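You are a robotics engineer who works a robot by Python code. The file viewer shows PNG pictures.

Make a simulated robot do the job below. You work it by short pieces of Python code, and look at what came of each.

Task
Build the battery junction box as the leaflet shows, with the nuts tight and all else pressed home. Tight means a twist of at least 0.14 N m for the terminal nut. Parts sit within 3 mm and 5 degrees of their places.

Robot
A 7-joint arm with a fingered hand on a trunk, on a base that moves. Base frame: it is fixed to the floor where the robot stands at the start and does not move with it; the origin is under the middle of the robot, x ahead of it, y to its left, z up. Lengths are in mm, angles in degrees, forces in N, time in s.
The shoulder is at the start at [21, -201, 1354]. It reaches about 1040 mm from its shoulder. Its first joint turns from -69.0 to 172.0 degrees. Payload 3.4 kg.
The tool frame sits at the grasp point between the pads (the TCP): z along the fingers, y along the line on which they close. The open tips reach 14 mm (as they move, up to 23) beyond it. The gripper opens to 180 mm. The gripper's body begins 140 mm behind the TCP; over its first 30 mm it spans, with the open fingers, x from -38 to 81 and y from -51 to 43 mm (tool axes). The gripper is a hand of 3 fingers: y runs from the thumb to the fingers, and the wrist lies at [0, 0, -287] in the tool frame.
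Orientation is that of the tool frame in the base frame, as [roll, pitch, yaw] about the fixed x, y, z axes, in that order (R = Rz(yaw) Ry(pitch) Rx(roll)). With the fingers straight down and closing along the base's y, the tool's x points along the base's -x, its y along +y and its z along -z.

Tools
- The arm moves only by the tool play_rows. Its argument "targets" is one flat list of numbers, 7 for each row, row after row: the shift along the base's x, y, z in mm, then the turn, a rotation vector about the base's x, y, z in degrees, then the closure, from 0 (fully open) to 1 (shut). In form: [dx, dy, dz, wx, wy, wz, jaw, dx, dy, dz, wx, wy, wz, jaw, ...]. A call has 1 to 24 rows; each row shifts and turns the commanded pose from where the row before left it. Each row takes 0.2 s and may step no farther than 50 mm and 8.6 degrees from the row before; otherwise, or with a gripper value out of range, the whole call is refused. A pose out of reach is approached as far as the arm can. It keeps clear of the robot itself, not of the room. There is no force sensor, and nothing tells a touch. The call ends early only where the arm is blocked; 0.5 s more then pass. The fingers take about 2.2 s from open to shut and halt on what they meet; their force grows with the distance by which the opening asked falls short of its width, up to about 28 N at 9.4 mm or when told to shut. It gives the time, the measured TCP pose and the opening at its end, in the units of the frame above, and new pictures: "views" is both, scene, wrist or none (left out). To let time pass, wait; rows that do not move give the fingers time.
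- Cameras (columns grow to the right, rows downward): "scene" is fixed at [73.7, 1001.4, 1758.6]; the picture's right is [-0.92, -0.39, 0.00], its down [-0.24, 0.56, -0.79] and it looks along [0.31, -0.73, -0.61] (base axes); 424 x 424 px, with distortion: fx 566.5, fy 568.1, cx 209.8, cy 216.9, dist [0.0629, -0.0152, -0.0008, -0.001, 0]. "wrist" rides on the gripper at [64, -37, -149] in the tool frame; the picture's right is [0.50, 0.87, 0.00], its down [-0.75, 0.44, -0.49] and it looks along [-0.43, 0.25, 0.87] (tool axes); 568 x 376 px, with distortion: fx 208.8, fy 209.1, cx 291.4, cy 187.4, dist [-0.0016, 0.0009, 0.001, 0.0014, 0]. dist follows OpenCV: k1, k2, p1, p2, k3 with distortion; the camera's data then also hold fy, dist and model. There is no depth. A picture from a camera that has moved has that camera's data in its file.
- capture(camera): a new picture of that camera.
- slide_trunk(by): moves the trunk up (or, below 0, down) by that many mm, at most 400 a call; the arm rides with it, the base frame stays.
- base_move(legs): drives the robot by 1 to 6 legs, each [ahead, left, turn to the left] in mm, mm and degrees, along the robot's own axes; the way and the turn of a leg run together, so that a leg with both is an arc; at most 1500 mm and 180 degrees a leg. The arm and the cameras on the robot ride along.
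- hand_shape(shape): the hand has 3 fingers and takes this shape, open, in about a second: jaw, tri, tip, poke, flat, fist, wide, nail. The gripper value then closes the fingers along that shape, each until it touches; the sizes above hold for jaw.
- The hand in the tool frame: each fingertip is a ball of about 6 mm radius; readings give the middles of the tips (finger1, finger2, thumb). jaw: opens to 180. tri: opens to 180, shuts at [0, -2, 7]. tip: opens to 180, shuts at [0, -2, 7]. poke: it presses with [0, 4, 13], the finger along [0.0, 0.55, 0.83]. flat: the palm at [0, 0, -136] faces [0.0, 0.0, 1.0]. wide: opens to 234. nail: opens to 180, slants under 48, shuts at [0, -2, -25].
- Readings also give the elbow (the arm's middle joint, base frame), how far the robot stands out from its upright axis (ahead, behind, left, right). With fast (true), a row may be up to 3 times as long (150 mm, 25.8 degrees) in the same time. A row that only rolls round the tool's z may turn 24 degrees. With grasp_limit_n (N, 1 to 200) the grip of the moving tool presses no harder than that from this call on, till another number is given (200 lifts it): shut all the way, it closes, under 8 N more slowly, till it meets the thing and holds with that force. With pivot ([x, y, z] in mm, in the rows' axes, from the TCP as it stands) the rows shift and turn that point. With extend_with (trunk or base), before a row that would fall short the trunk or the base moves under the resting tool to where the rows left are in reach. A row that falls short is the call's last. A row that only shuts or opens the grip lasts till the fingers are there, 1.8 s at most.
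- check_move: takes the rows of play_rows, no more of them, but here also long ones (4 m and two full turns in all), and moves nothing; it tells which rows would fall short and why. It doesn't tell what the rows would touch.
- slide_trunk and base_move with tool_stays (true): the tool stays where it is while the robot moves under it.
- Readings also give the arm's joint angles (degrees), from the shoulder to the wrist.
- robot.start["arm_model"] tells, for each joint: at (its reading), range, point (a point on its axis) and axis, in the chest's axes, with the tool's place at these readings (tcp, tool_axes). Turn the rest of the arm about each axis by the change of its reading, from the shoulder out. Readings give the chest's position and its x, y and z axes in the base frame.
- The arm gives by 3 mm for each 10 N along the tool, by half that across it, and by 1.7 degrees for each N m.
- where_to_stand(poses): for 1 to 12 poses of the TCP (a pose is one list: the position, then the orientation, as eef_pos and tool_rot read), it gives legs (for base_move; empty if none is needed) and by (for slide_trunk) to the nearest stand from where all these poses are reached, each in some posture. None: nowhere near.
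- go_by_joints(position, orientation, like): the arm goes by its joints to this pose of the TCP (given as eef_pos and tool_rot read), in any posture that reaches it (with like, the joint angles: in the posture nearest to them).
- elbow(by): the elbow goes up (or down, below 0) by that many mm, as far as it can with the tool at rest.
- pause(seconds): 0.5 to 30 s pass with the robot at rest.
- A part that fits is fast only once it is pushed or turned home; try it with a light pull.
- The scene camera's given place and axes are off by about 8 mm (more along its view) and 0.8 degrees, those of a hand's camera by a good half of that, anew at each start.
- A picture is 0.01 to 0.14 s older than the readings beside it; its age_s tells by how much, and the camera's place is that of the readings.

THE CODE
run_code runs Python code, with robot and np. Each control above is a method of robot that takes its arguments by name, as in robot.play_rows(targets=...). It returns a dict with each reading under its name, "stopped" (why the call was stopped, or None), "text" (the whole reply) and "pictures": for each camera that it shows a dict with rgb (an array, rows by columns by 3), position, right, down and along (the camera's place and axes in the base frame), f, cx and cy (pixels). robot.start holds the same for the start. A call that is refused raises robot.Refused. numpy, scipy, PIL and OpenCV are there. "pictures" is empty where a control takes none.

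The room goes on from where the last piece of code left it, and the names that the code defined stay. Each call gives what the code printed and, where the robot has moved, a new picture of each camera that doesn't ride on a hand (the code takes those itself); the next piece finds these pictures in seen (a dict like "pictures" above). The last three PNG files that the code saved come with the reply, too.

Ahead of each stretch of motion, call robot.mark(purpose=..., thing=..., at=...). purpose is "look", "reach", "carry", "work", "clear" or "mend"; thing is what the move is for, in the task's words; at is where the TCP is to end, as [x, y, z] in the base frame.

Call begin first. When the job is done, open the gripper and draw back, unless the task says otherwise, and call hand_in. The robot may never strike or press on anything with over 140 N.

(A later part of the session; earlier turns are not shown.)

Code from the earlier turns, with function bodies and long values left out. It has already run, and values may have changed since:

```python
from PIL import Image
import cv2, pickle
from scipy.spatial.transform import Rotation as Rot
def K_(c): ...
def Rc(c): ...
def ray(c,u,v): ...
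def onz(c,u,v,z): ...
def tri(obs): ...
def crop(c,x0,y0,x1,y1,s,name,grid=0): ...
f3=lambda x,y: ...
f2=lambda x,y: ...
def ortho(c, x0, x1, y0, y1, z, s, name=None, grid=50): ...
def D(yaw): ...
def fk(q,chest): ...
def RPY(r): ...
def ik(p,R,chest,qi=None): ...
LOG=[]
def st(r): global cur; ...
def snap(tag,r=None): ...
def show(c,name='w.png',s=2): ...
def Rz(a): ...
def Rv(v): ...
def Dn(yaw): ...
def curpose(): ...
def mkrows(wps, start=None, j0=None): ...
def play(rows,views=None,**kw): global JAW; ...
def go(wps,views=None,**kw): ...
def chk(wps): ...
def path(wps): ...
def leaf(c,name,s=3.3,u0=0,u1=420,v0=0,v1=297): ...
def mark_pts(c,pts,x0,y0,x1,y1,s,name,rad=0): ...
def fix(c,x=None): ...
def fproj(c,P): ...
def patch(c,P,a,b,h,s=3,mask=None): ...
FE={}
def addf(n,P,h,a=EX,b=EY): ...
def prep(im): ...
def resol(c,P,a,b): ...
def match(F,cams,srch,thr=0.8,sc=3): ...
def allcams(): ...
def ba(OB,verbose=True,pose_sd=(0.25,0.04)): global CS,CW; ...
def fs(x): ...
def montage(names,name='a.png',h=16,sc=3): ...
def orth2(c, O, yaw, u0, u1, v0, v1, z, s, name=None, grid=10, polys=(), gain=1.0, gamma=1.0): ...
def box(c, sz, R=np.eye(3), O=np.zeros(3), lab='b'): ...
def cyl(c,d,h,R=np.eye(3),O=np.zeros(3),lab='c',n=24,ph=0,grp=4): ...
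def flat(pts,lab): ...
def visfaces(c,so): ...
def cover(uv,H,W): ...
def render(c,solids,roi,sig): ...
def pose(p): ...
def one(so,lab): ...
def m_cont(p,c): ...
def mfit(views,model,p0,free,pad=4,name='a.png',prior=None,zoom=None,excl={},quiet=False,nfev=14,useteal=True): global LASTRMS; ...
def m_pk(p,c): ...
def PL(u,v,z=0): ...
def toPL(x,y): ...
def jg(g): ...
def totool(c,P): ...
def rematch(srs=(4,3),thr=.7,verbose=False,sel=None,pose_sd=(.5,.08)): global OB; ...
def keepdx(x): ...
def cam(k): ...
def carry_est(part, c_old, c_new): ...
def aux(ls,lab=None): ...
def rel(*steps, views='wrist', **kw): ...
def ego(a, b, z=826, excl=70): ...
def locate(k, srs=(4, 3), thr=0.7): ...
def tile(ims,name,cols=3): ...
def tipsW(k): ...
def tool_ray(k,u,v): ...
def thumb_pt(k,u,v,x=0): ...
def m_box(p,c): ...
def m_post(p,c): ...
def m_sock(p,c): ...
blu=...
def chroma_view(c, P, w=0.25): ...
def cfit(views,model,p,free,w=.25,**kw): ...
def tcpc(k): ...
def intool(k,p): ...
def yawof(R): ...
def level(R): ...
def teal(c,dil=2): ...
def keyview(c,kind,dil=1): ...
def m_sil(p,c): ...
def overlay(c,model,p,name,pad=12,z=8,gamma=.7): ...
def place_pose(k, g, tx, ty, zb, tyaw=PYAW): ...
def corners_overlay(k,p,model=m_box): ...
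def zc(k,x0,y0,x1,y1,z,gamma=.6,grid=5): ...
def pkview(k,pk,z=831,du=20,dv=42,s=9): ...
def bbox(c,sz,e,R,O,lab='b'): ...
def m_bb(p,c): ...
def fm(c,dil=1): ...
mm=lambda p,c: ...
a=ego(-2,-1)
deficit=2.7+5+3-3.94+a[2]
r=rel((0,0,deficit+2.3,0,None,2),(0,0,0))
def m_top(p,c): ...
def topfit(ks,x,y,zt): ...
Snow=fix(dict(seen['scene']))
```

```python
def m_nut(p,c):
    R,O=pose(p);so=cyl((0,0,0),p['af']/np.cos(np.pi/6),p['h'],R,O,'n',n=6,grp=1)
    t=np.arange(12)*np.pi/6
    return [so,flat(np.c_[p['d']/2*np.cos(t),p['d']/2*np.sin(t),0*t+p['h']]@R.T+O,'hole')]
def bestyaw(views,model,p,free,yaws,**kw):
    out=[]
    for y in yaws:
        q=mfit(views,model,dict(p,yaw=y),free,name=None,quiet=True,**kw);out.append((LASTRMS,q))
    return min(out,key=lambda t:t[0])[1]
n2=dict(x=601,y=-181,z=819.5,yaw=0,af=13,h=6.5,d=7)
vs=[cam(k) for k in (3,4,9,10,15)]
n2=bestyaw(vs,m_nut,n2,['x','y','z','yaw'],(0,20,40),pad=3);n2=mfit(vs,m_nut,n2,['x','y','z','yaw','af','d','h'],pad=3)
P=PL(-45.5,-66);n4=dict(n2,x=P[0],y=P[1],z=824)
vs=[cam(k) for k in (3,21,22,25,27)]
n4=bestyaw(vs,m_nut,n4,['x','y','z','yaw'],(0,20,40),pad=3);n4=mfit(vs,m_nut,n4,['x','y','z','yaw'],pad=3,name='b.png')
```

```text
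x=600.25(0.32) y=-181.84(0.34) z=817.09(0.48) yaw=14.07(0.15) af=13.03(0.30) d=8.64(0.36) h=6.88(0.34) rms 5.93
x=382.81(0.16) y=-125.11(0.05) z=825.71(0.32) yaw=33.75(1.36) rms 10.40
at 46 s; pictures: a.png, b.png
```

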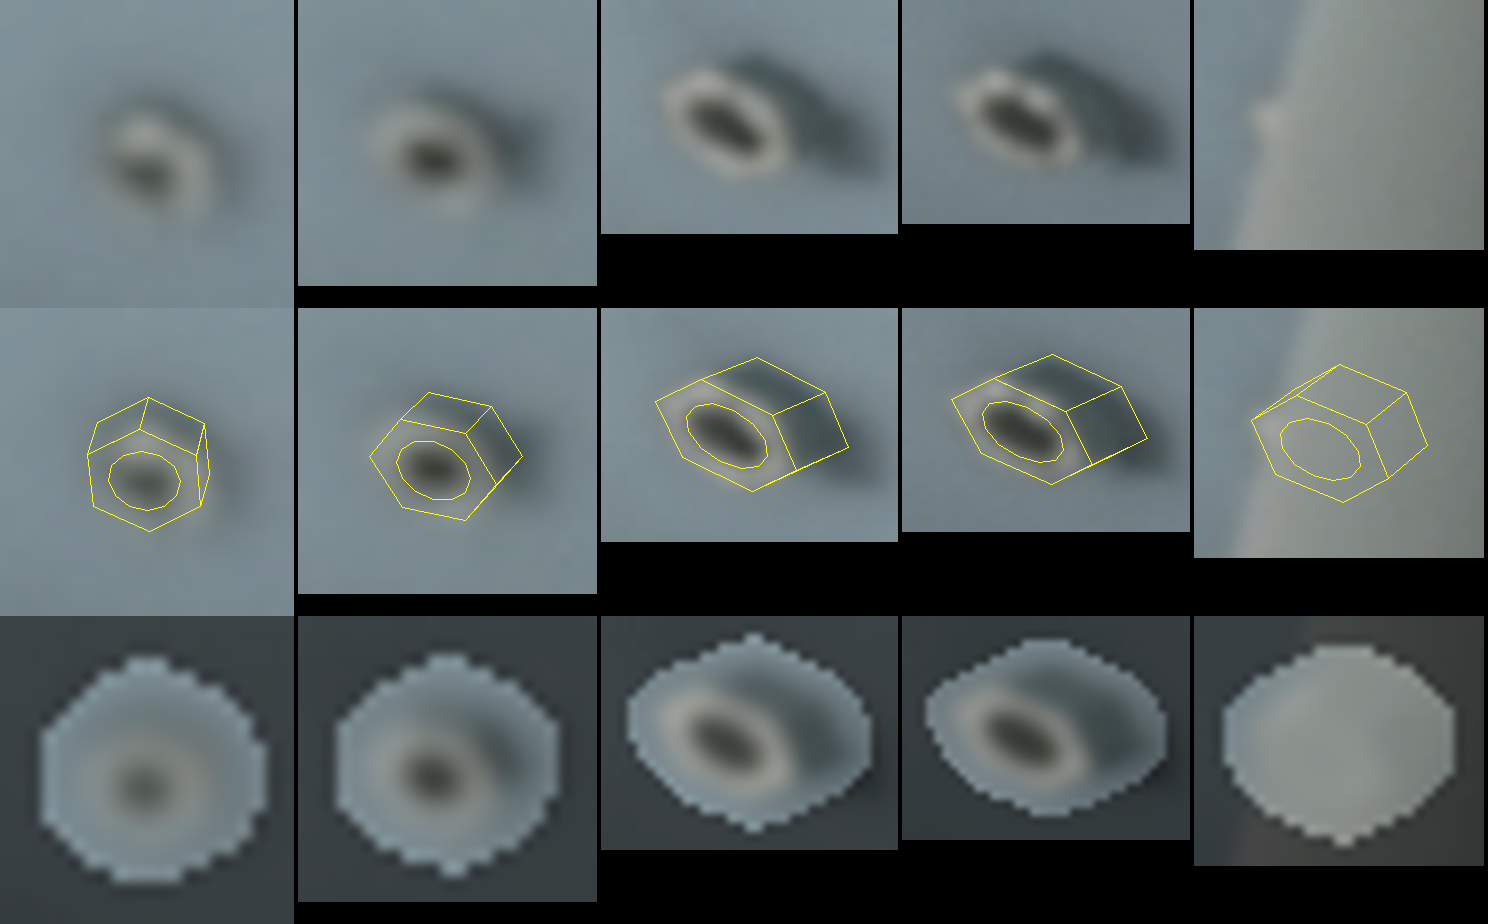

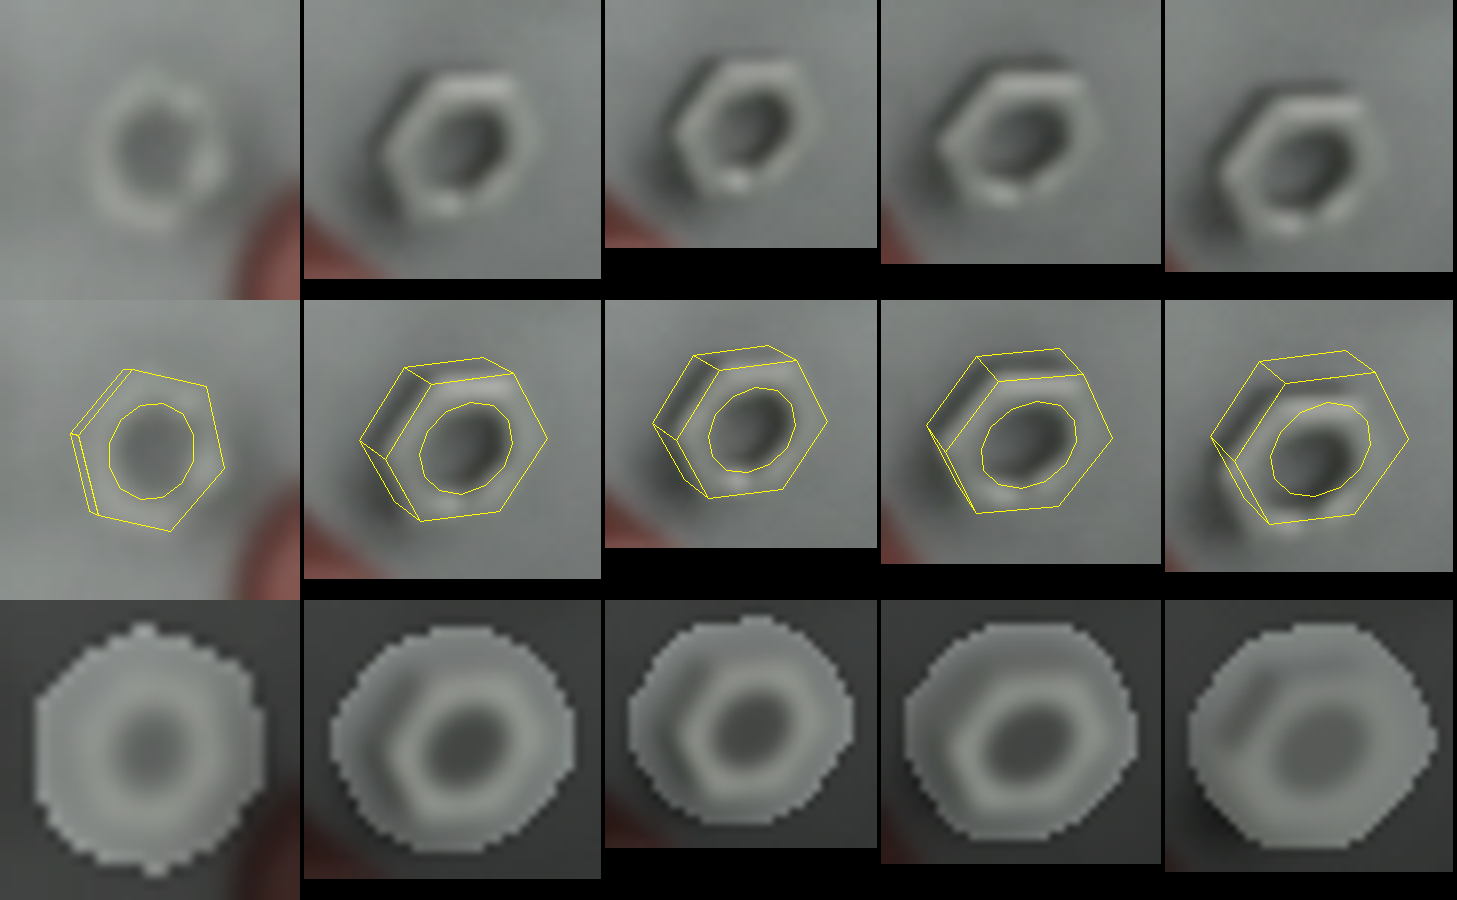

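```python
robot.mark(purpose='clear',thing='yellow part',at=[438,-70,905])
r=rel((0,0,-1.8,0,jg(27),1),views=None)
Rb=Dn(180+blu['yaw']);G=np.array([blu['x'],blu['y'],0])
robot.mark(purpose='reach',thing='blue relay',at=list(G+[0,0,850]))
p,R=curpose()
r=go([(p+[0,-3,42],None,None),(p+[0,15,68],Dn(260),None),(G+[0,-40,910],Rb,jg(54)),(G+[0,0,885],None,None)],'wrist');c=snap('over blue',r);show(c)
for n in ('pk2','pc6','pc7'): FE[n]['until']=25
blu2=mfit([fm(cam(-1)),cam(7),cam('S')],m_bb,dict(blu,e=1.,a=28,b=28,h=32),['x','y','yaw','a','b','h'],pad=3,useteal=False)
blu3=mfit([fm(cam(-1))],m_bb,blu2,['x','y','yaw'],pad=3,useteal=False,name=None);print(intool(-1,blu3))
```

```text
t 47.0 pos [437.2, -65.4, 847.1] rot [-180.0, 5.6, -94.4] gap 22.7 stop None q [60.0, 68.6, -80.4, 128.0, 71.3, -76.8, -115.9]
   tips [[6.3, 5.2, 3.8], [-6.5, 5.8, 6.2], [0.2, -19.4, 5.9]]
t 50.5 pos [435.0, 404.9, 883.2] rot [179.8, 0.0, -158.6] gap 55.1 stop None q [69.3, -0.5, -86.5, 98.7, 68.9, -96.5, -13.8]
   tips [[29.0, 17.0, 6.9], [-28.7, 16.3, 6.3], [-0.5, -33.9, 6.5]]
pic 30 over blue [ 389.8  347.1 1031.5]
x=434.92(0.17) y=405.06(0.19) yaw=21.16(0.48) a=28.77(0.36) b=28.97(0.37) h=32.82(0.28) rms 4.63
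x=435.56(0.33) y=405.06(0.39) yaw=19.97(1.19) rms 2.72
[-0.6 -0.3 63.7]
at 51 s; pictures: scene, w.png, a.png
```

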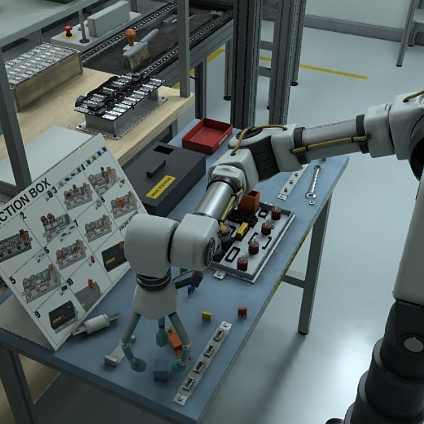

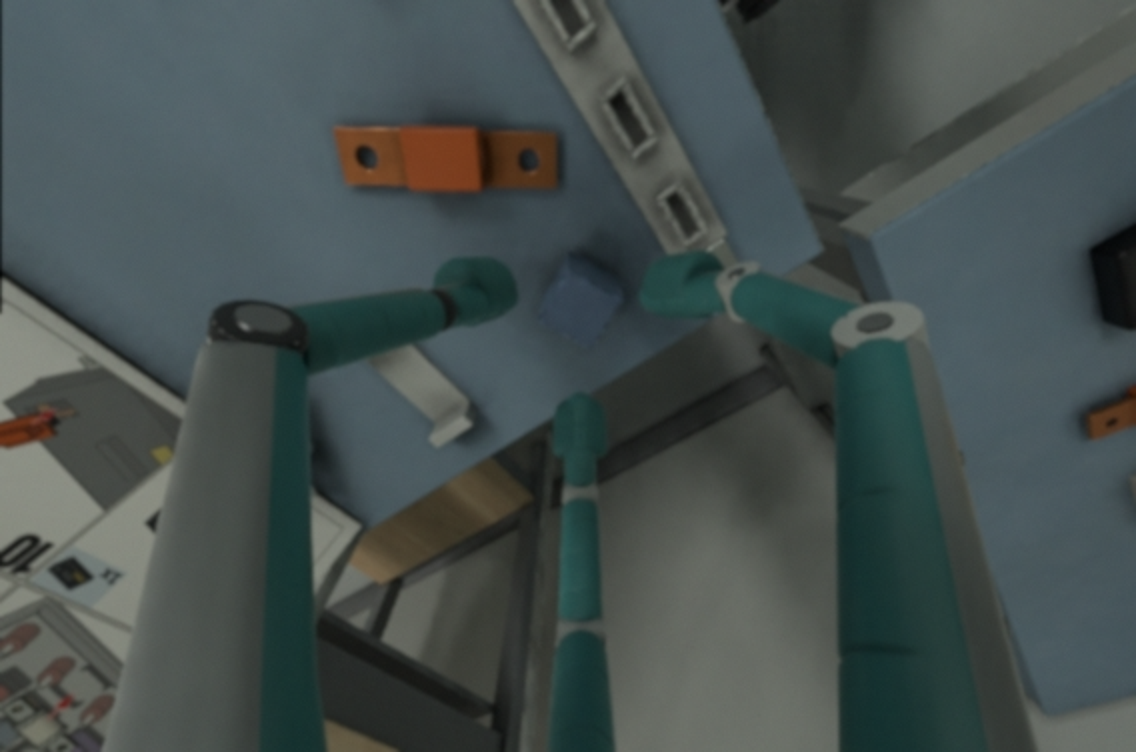

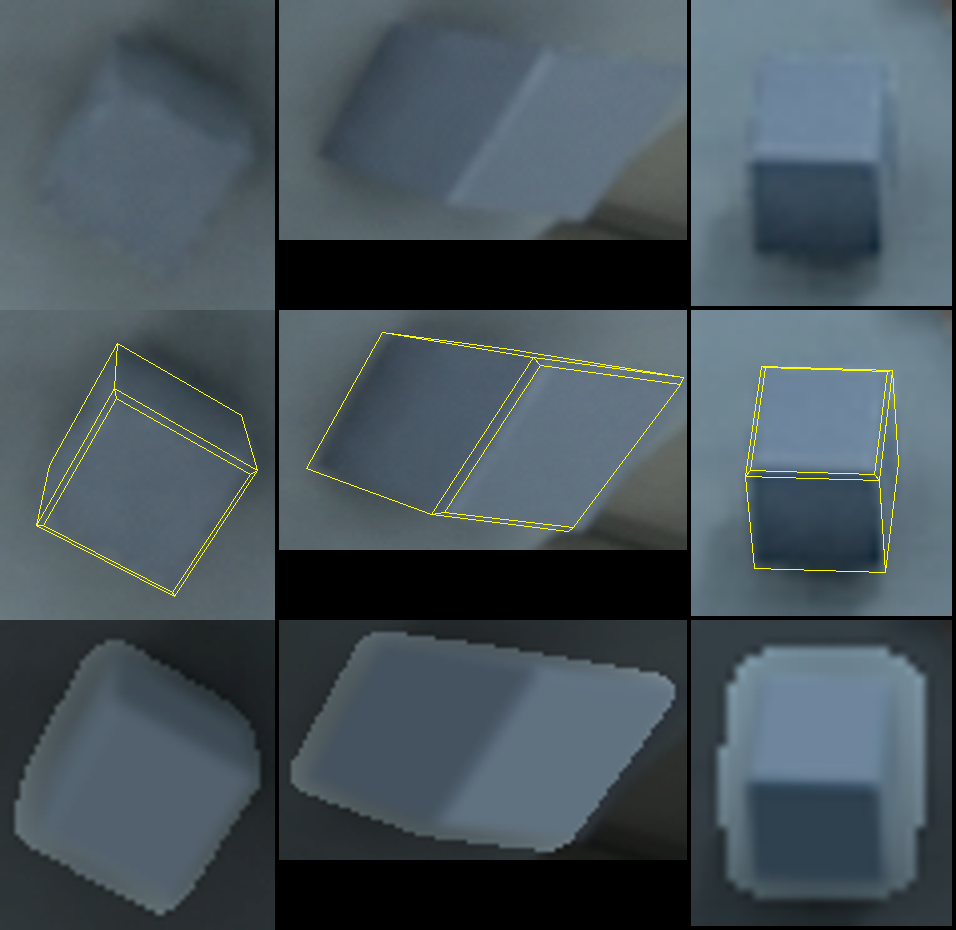

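```python
def goto_grasp(k,part,tyaw,off,z,gap,close=True,pre=12,**kw):
    P,R=tcpc(k);Rg=Dn(tyaw);G=np.array([part['x'],part['y'],z])-Rg@[off[0],off[1],0];d=G-P;w=Rot.from_matrix(Rg@R.T).as_rotvec(degrees=True);print('d',d,'w',w)
    steps=[(d[0],d[1],d[2]+pre,w),(0,0,-pre,0,jg(gap))]+([(0,0,0,0,1.0)] if close else [])
    return rel(*steps,**kw)
blu3['yaw']=21
r=goto_grasp(-1,blu3,201,(0,1),850,48,pre=22);c=snap('grip blue',r);show(c)
g=mfit([fm(cam(-1))],m_bb,dict(blu3,a=28,b=28,h=32.5),['x','y','yaw'],pad=3,useteal=False,zoom=6);print(intool(-1,g))
```

```text
d [  0.9  -0.8 -33.2] w [-0.2 -0.1 -0.4]
t 53.1 pos [438.4, 402.2, 850.4] rot [-179.7, -0.1, -159.1] gap 6.1 stop None q [67.1, -0.4, -88.9, 96.5, 66.2, -94.1, -14.7]
   tips [[-22.8, -0.4, -10.5], [7.9, -17.8, -6.6], [0.2, 10.2, -3.7]]
pic 31 grip blue [390.7 344.6 999.7]
x=435.00(0.44) y=406.52(0.58) yaw=1.82(1.73) rms 3.75
[ 1.6  5.4 30.9]
at 54 s; pictures: scene, w.png, a.png
```

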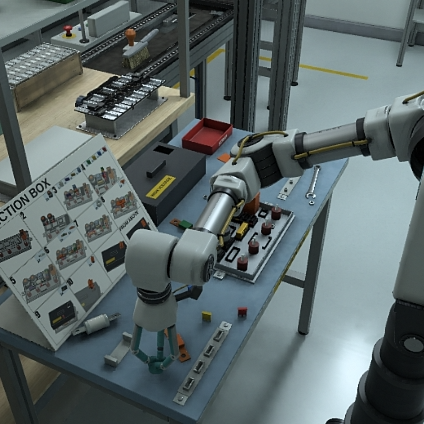

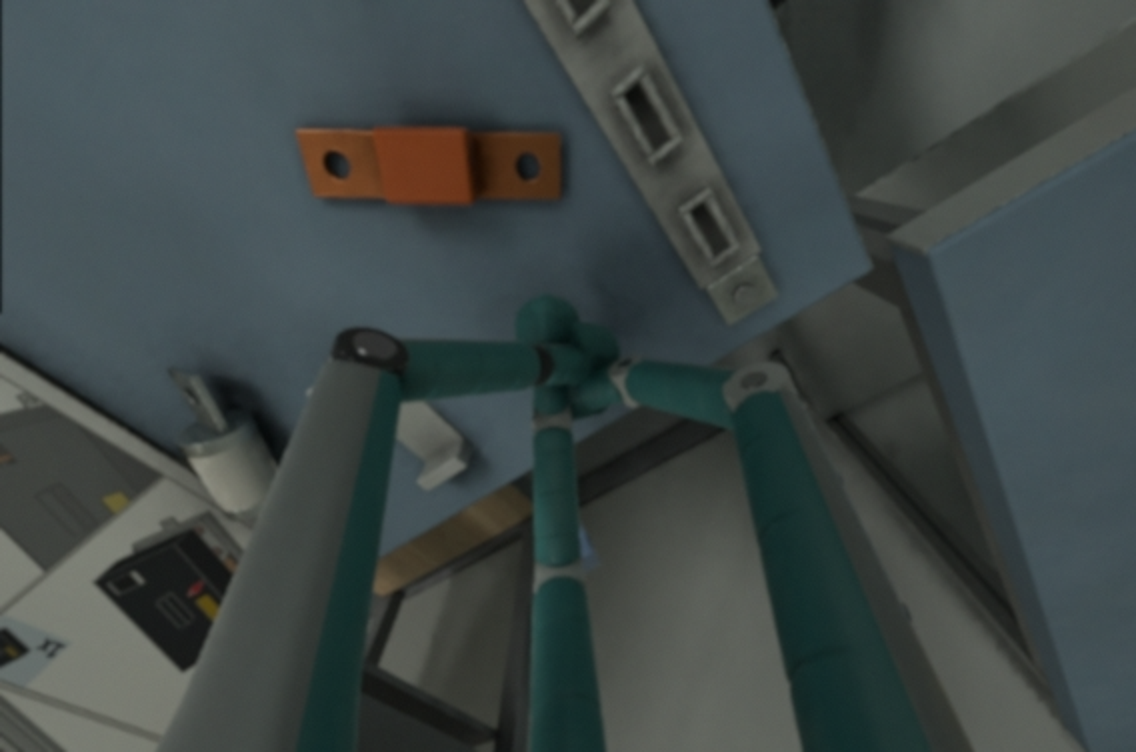

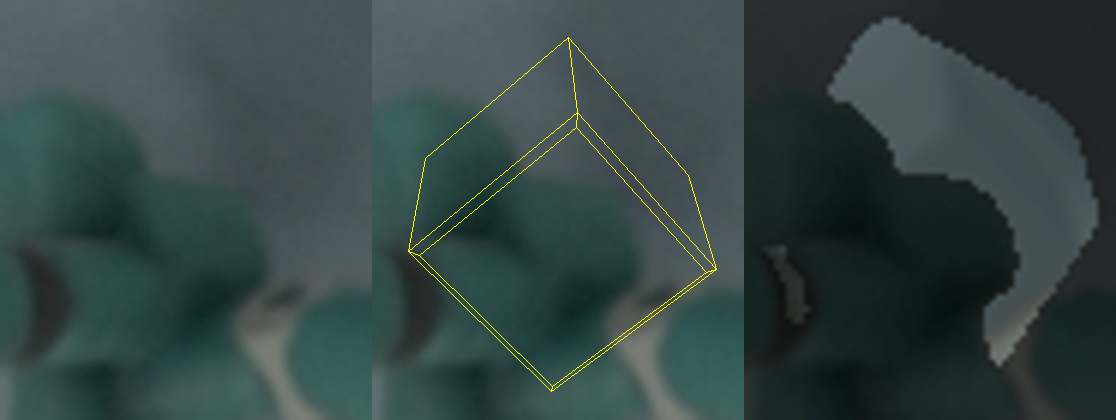

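```python
c=snap('lost');show(c);print(robot.pause(seconds=0.5)['text']);c=snap('lost2');show(c,'b.png')
crop(seen['scene'],60,280,300,424,5,'a.png')
```

```text
pic 32 lost [390.5 344.7 999.8]
time: 56.9
eef_pos: [438.3, 402.3, 850.5]
tool_rot: [-179.7, -0.1, -159.1]
finger_gap: 0.0
shape: jaw
fingertips: [[-15.3, 2.7, 2.1], [-2.8, -12.0, 5.5], [0.3, 4.7, 5.1]]
joint angles: [67.1, -0.4, -88.9, 96.6, 66.2, -94.1, -14.7]
elbow: [378.6, 39.7, 1129.9]
trunk travel left (down, up): [-390.0, 153.0]
robot x, y, heading: [0.4, 208.4, 0.2]
stands out: [485.0, 262.0, 261.0, 262.0]
chest position: [9.4, 204.4, 1283.3]
chest axes: [[0.9998, 0.0042, -0.0213], [-0.0042, 1.0, 0.0011], [0.0213, -0.0011, 0.9998]]
pic 33 lost2 [390.5 344.7 999.8]
at 58 s; pictures: scene, w.png, b.png, a.png
```

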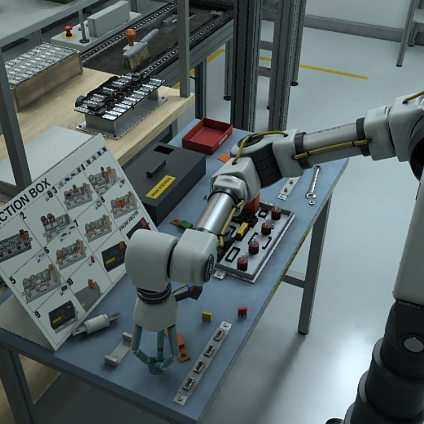

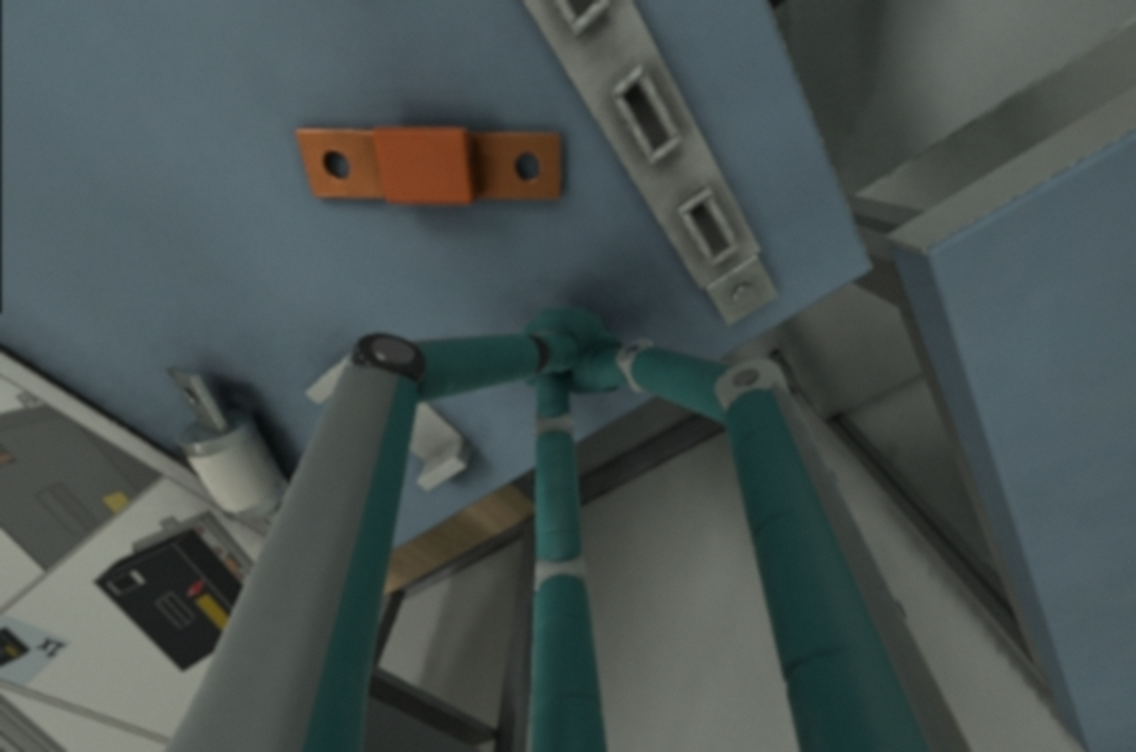

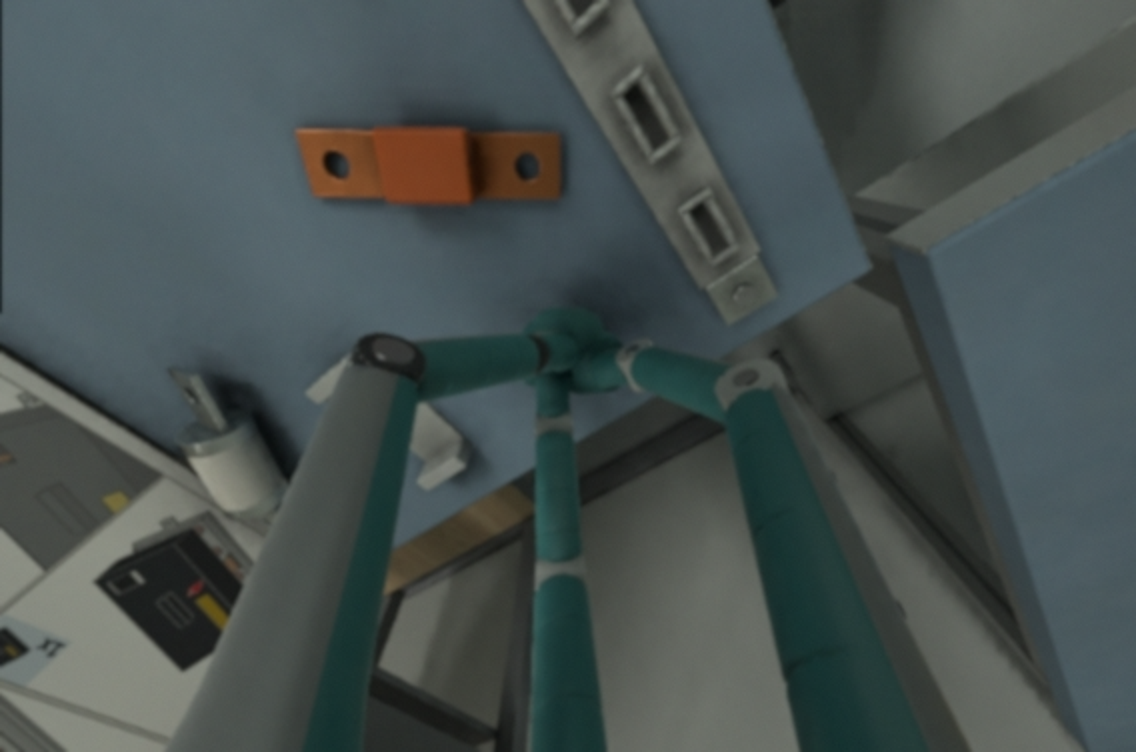

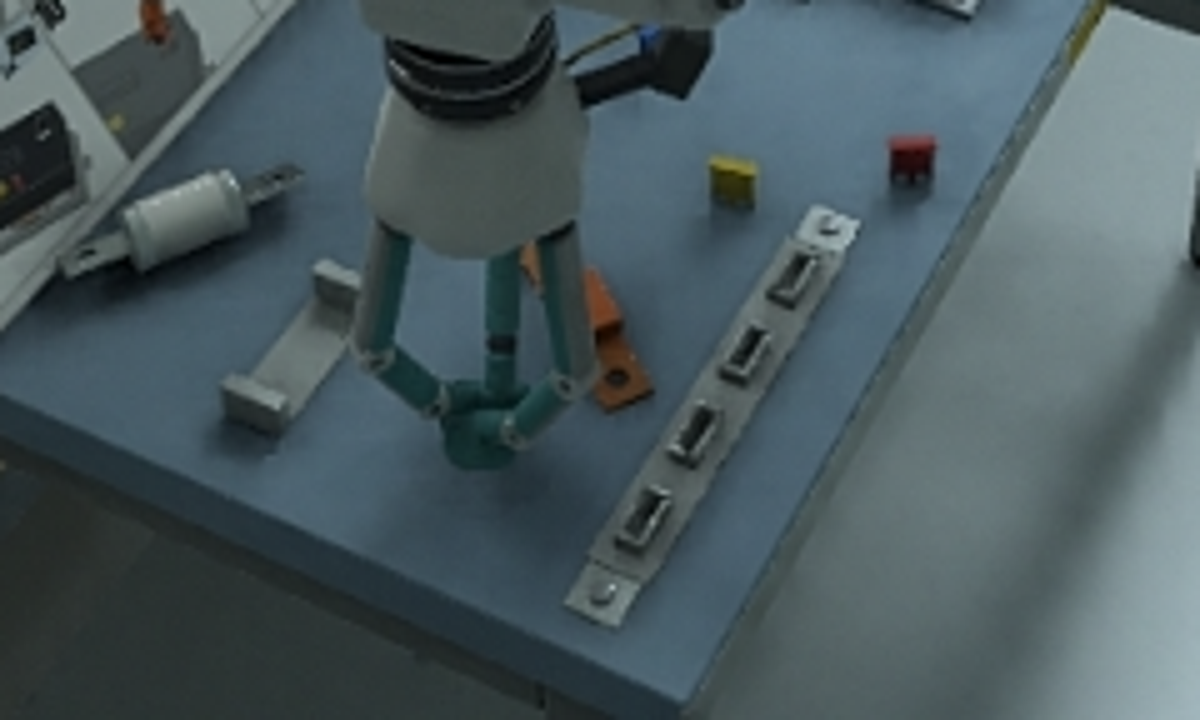

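```python
def enh(c,name,s=2,g=.6,sat=2.5):
    f=c['rgb'].astype('f4');f=cv2.GaussianBlur(f,(0,0),.6);L=f.mean(2,keepdims=True);f=np.clip(L+(f-L)*sat,0,255)
    Image.fromarray((255*(f/255)**g).astype('u1')).resize((f.shape[1]*s,f.shape[0]*s),Image.BICUBIC).save(name)
enh(LOG[33],'a.png');enh(LOG[30],'b.png')
tile([zc(31,265,240,325,310,8,grid=0),zc(33,265,240,325,310,8,grid=0)],'c.png')
c=cam(31);d=ray(c,292,274);print(c['position'],d*100,[ (c['position']+d*t).round() for t in (250,300,400)])
```

```text
[393.9 348.  995.1] [ 49.3  61.8 -61.2] [array([517., 503., 842.]), array([542., 533., 811.]), array([591., 595., 750.])]
at 58 s; pictures: a.png, b.png, c.png
```

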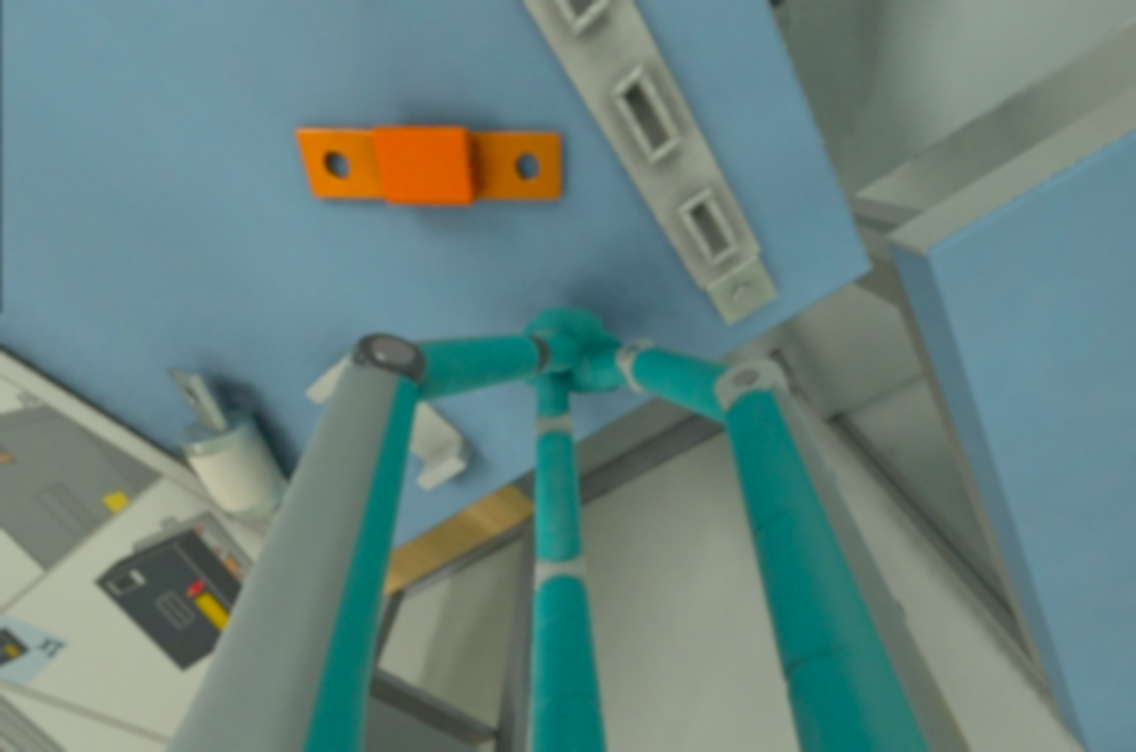

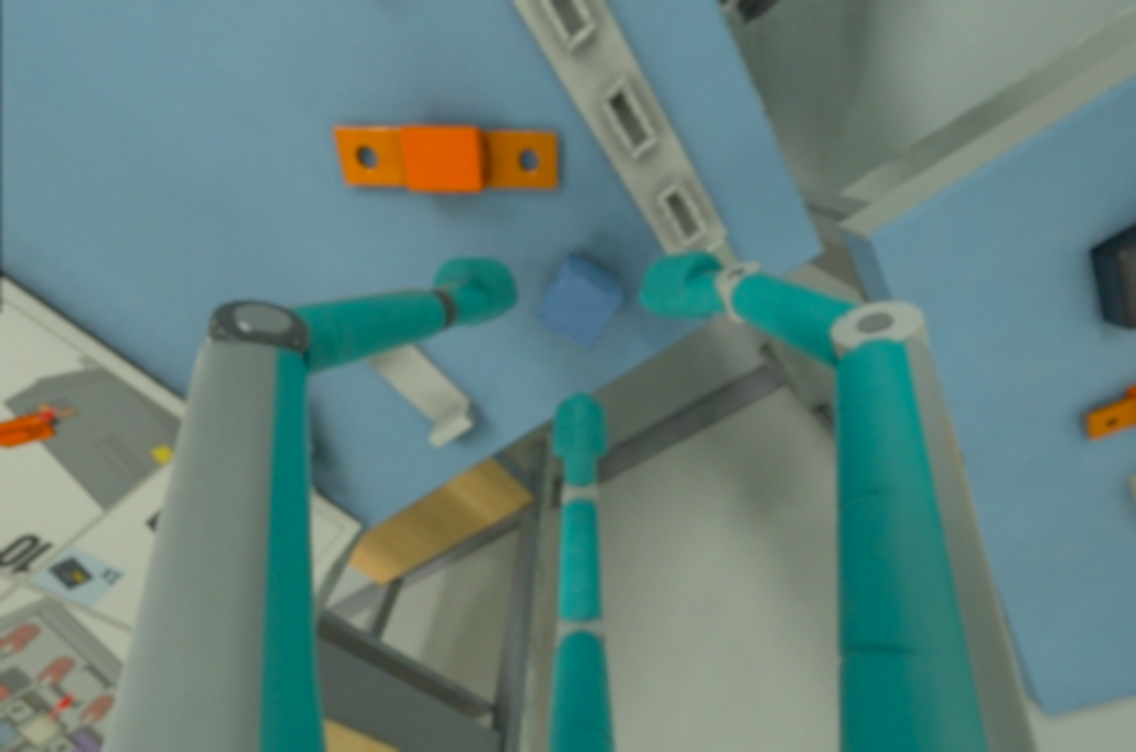

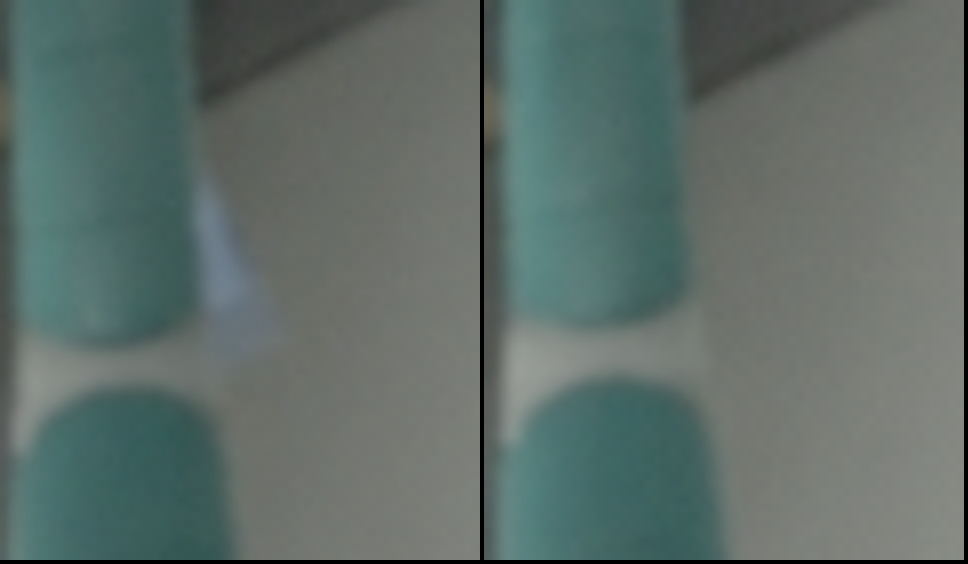

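```python
robot.mark(purpose='mend',thing='blue relay',at=[480,490,960])
p,R=curpose()
wps=[(p+[0,0,50],None,.7),([480,490,960],Rv([12,-8,0])@Dn(205),0)]
chk(wps)
r=go(wps,'wrist');r=robot.pause(seconds=.5);st(r);c=snap('search1');enh(c,'a.png');show(c)
```

```text
5 every row is in reach
fingertips at the last pose, as now bent (base frame): [[492.0, 500.0, 962.0], [487.0, 482.0, 954.0], [478.0, 496.0, 956.0]]
t 60.3 pos [479.3, 492.8, 959.4] rot [172.2, 12.0, -156.0] gap 76.5 stop None q [73.7, -5.5, -82.4, 94.9, 63.8, -89.4, -17.9]
   tips [[38.3, 21.2, 7.9], [-37.5, 21.7, 8.1], [0.4, -44.9, 7.6]]
t 61.2 pos [479.2, 492.5, 959.1] rot [172.2, 12.0, -156.0] gap 180.2 stop None q [73.7, -5.4, -82.5, 94.9, 63.8, -89.4, -17.8]
   tips [[82.6, 48.3, 7.1], [-84.5, 48.9, 7.3], [0.2, -96.3, 7.0]]
pic 34 search1 [ 417.8  402.9 1086.4]
at 61 s; pictures: scene, a.png, w.png
```

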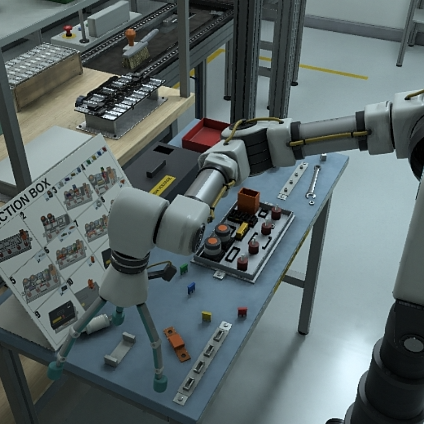

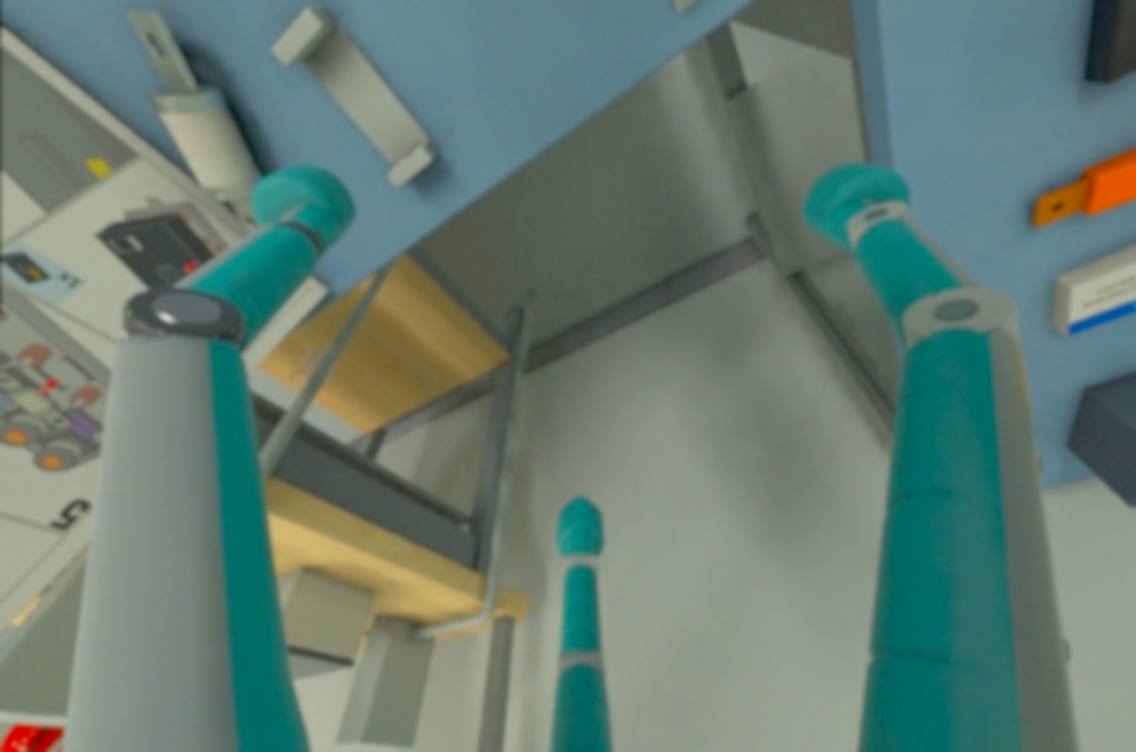

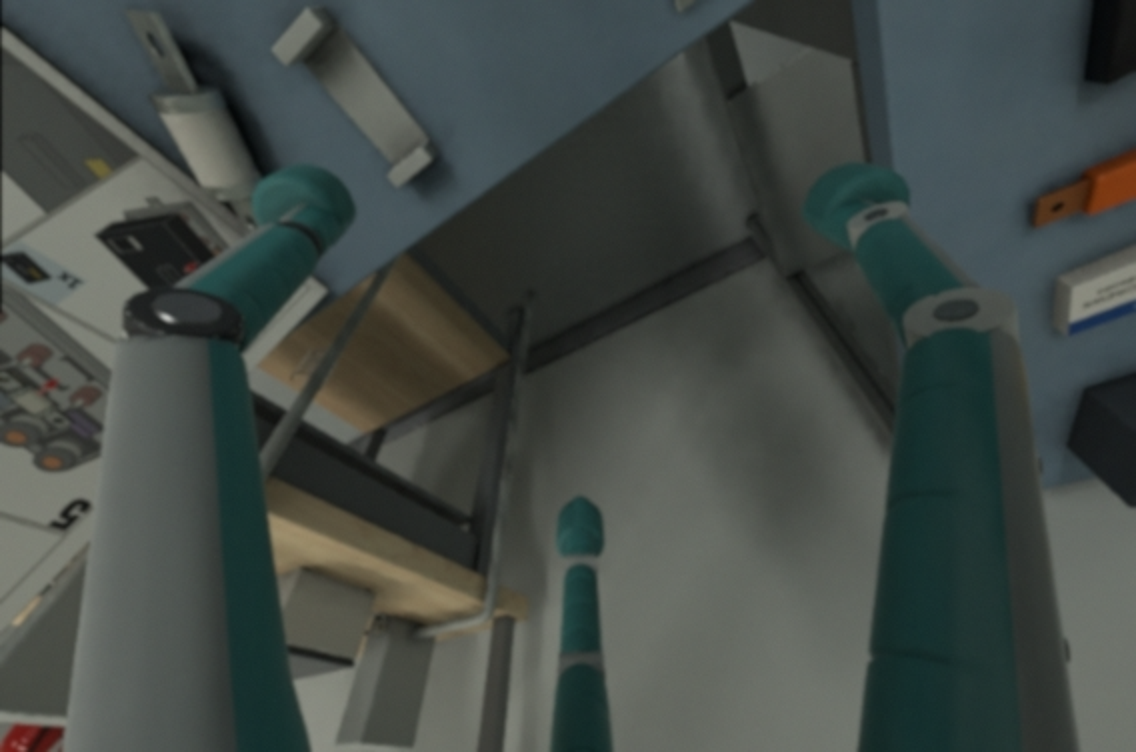

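```python
def satc(c,sat=2.5):
    f=c['rgb'].astype('f4');L=f.mean(2,keepdims=True);d=dict(c);d['rgb']=np.clip(L+(f-L)*sat,0,255).astype('u1');return d
A=orth2(satc(cam(34)),(0,0),0,-200,1800,-200,1400,0,.45,'ret',200,gamma=.55)
B=orth2(satc(fix(dict(seen['scene']))),(0,0),0,-200,1800,-200,1400,0,.45,'ret',200,gamma=.55)
tile([A,B],'a.png')
tile([zc(satc(cam(34)),180,0,430,230,5,.5,0)],'b.png')
tile([zc(satc(fix(dict(seen['scene']))),0,320,220,424,6,.5,0),zc(satc(cam('S')),0,320,220,424,6,.5,0)],'c.png',1)
```

```text
at 61 s; pictures: a.png, b.png, c.png
```

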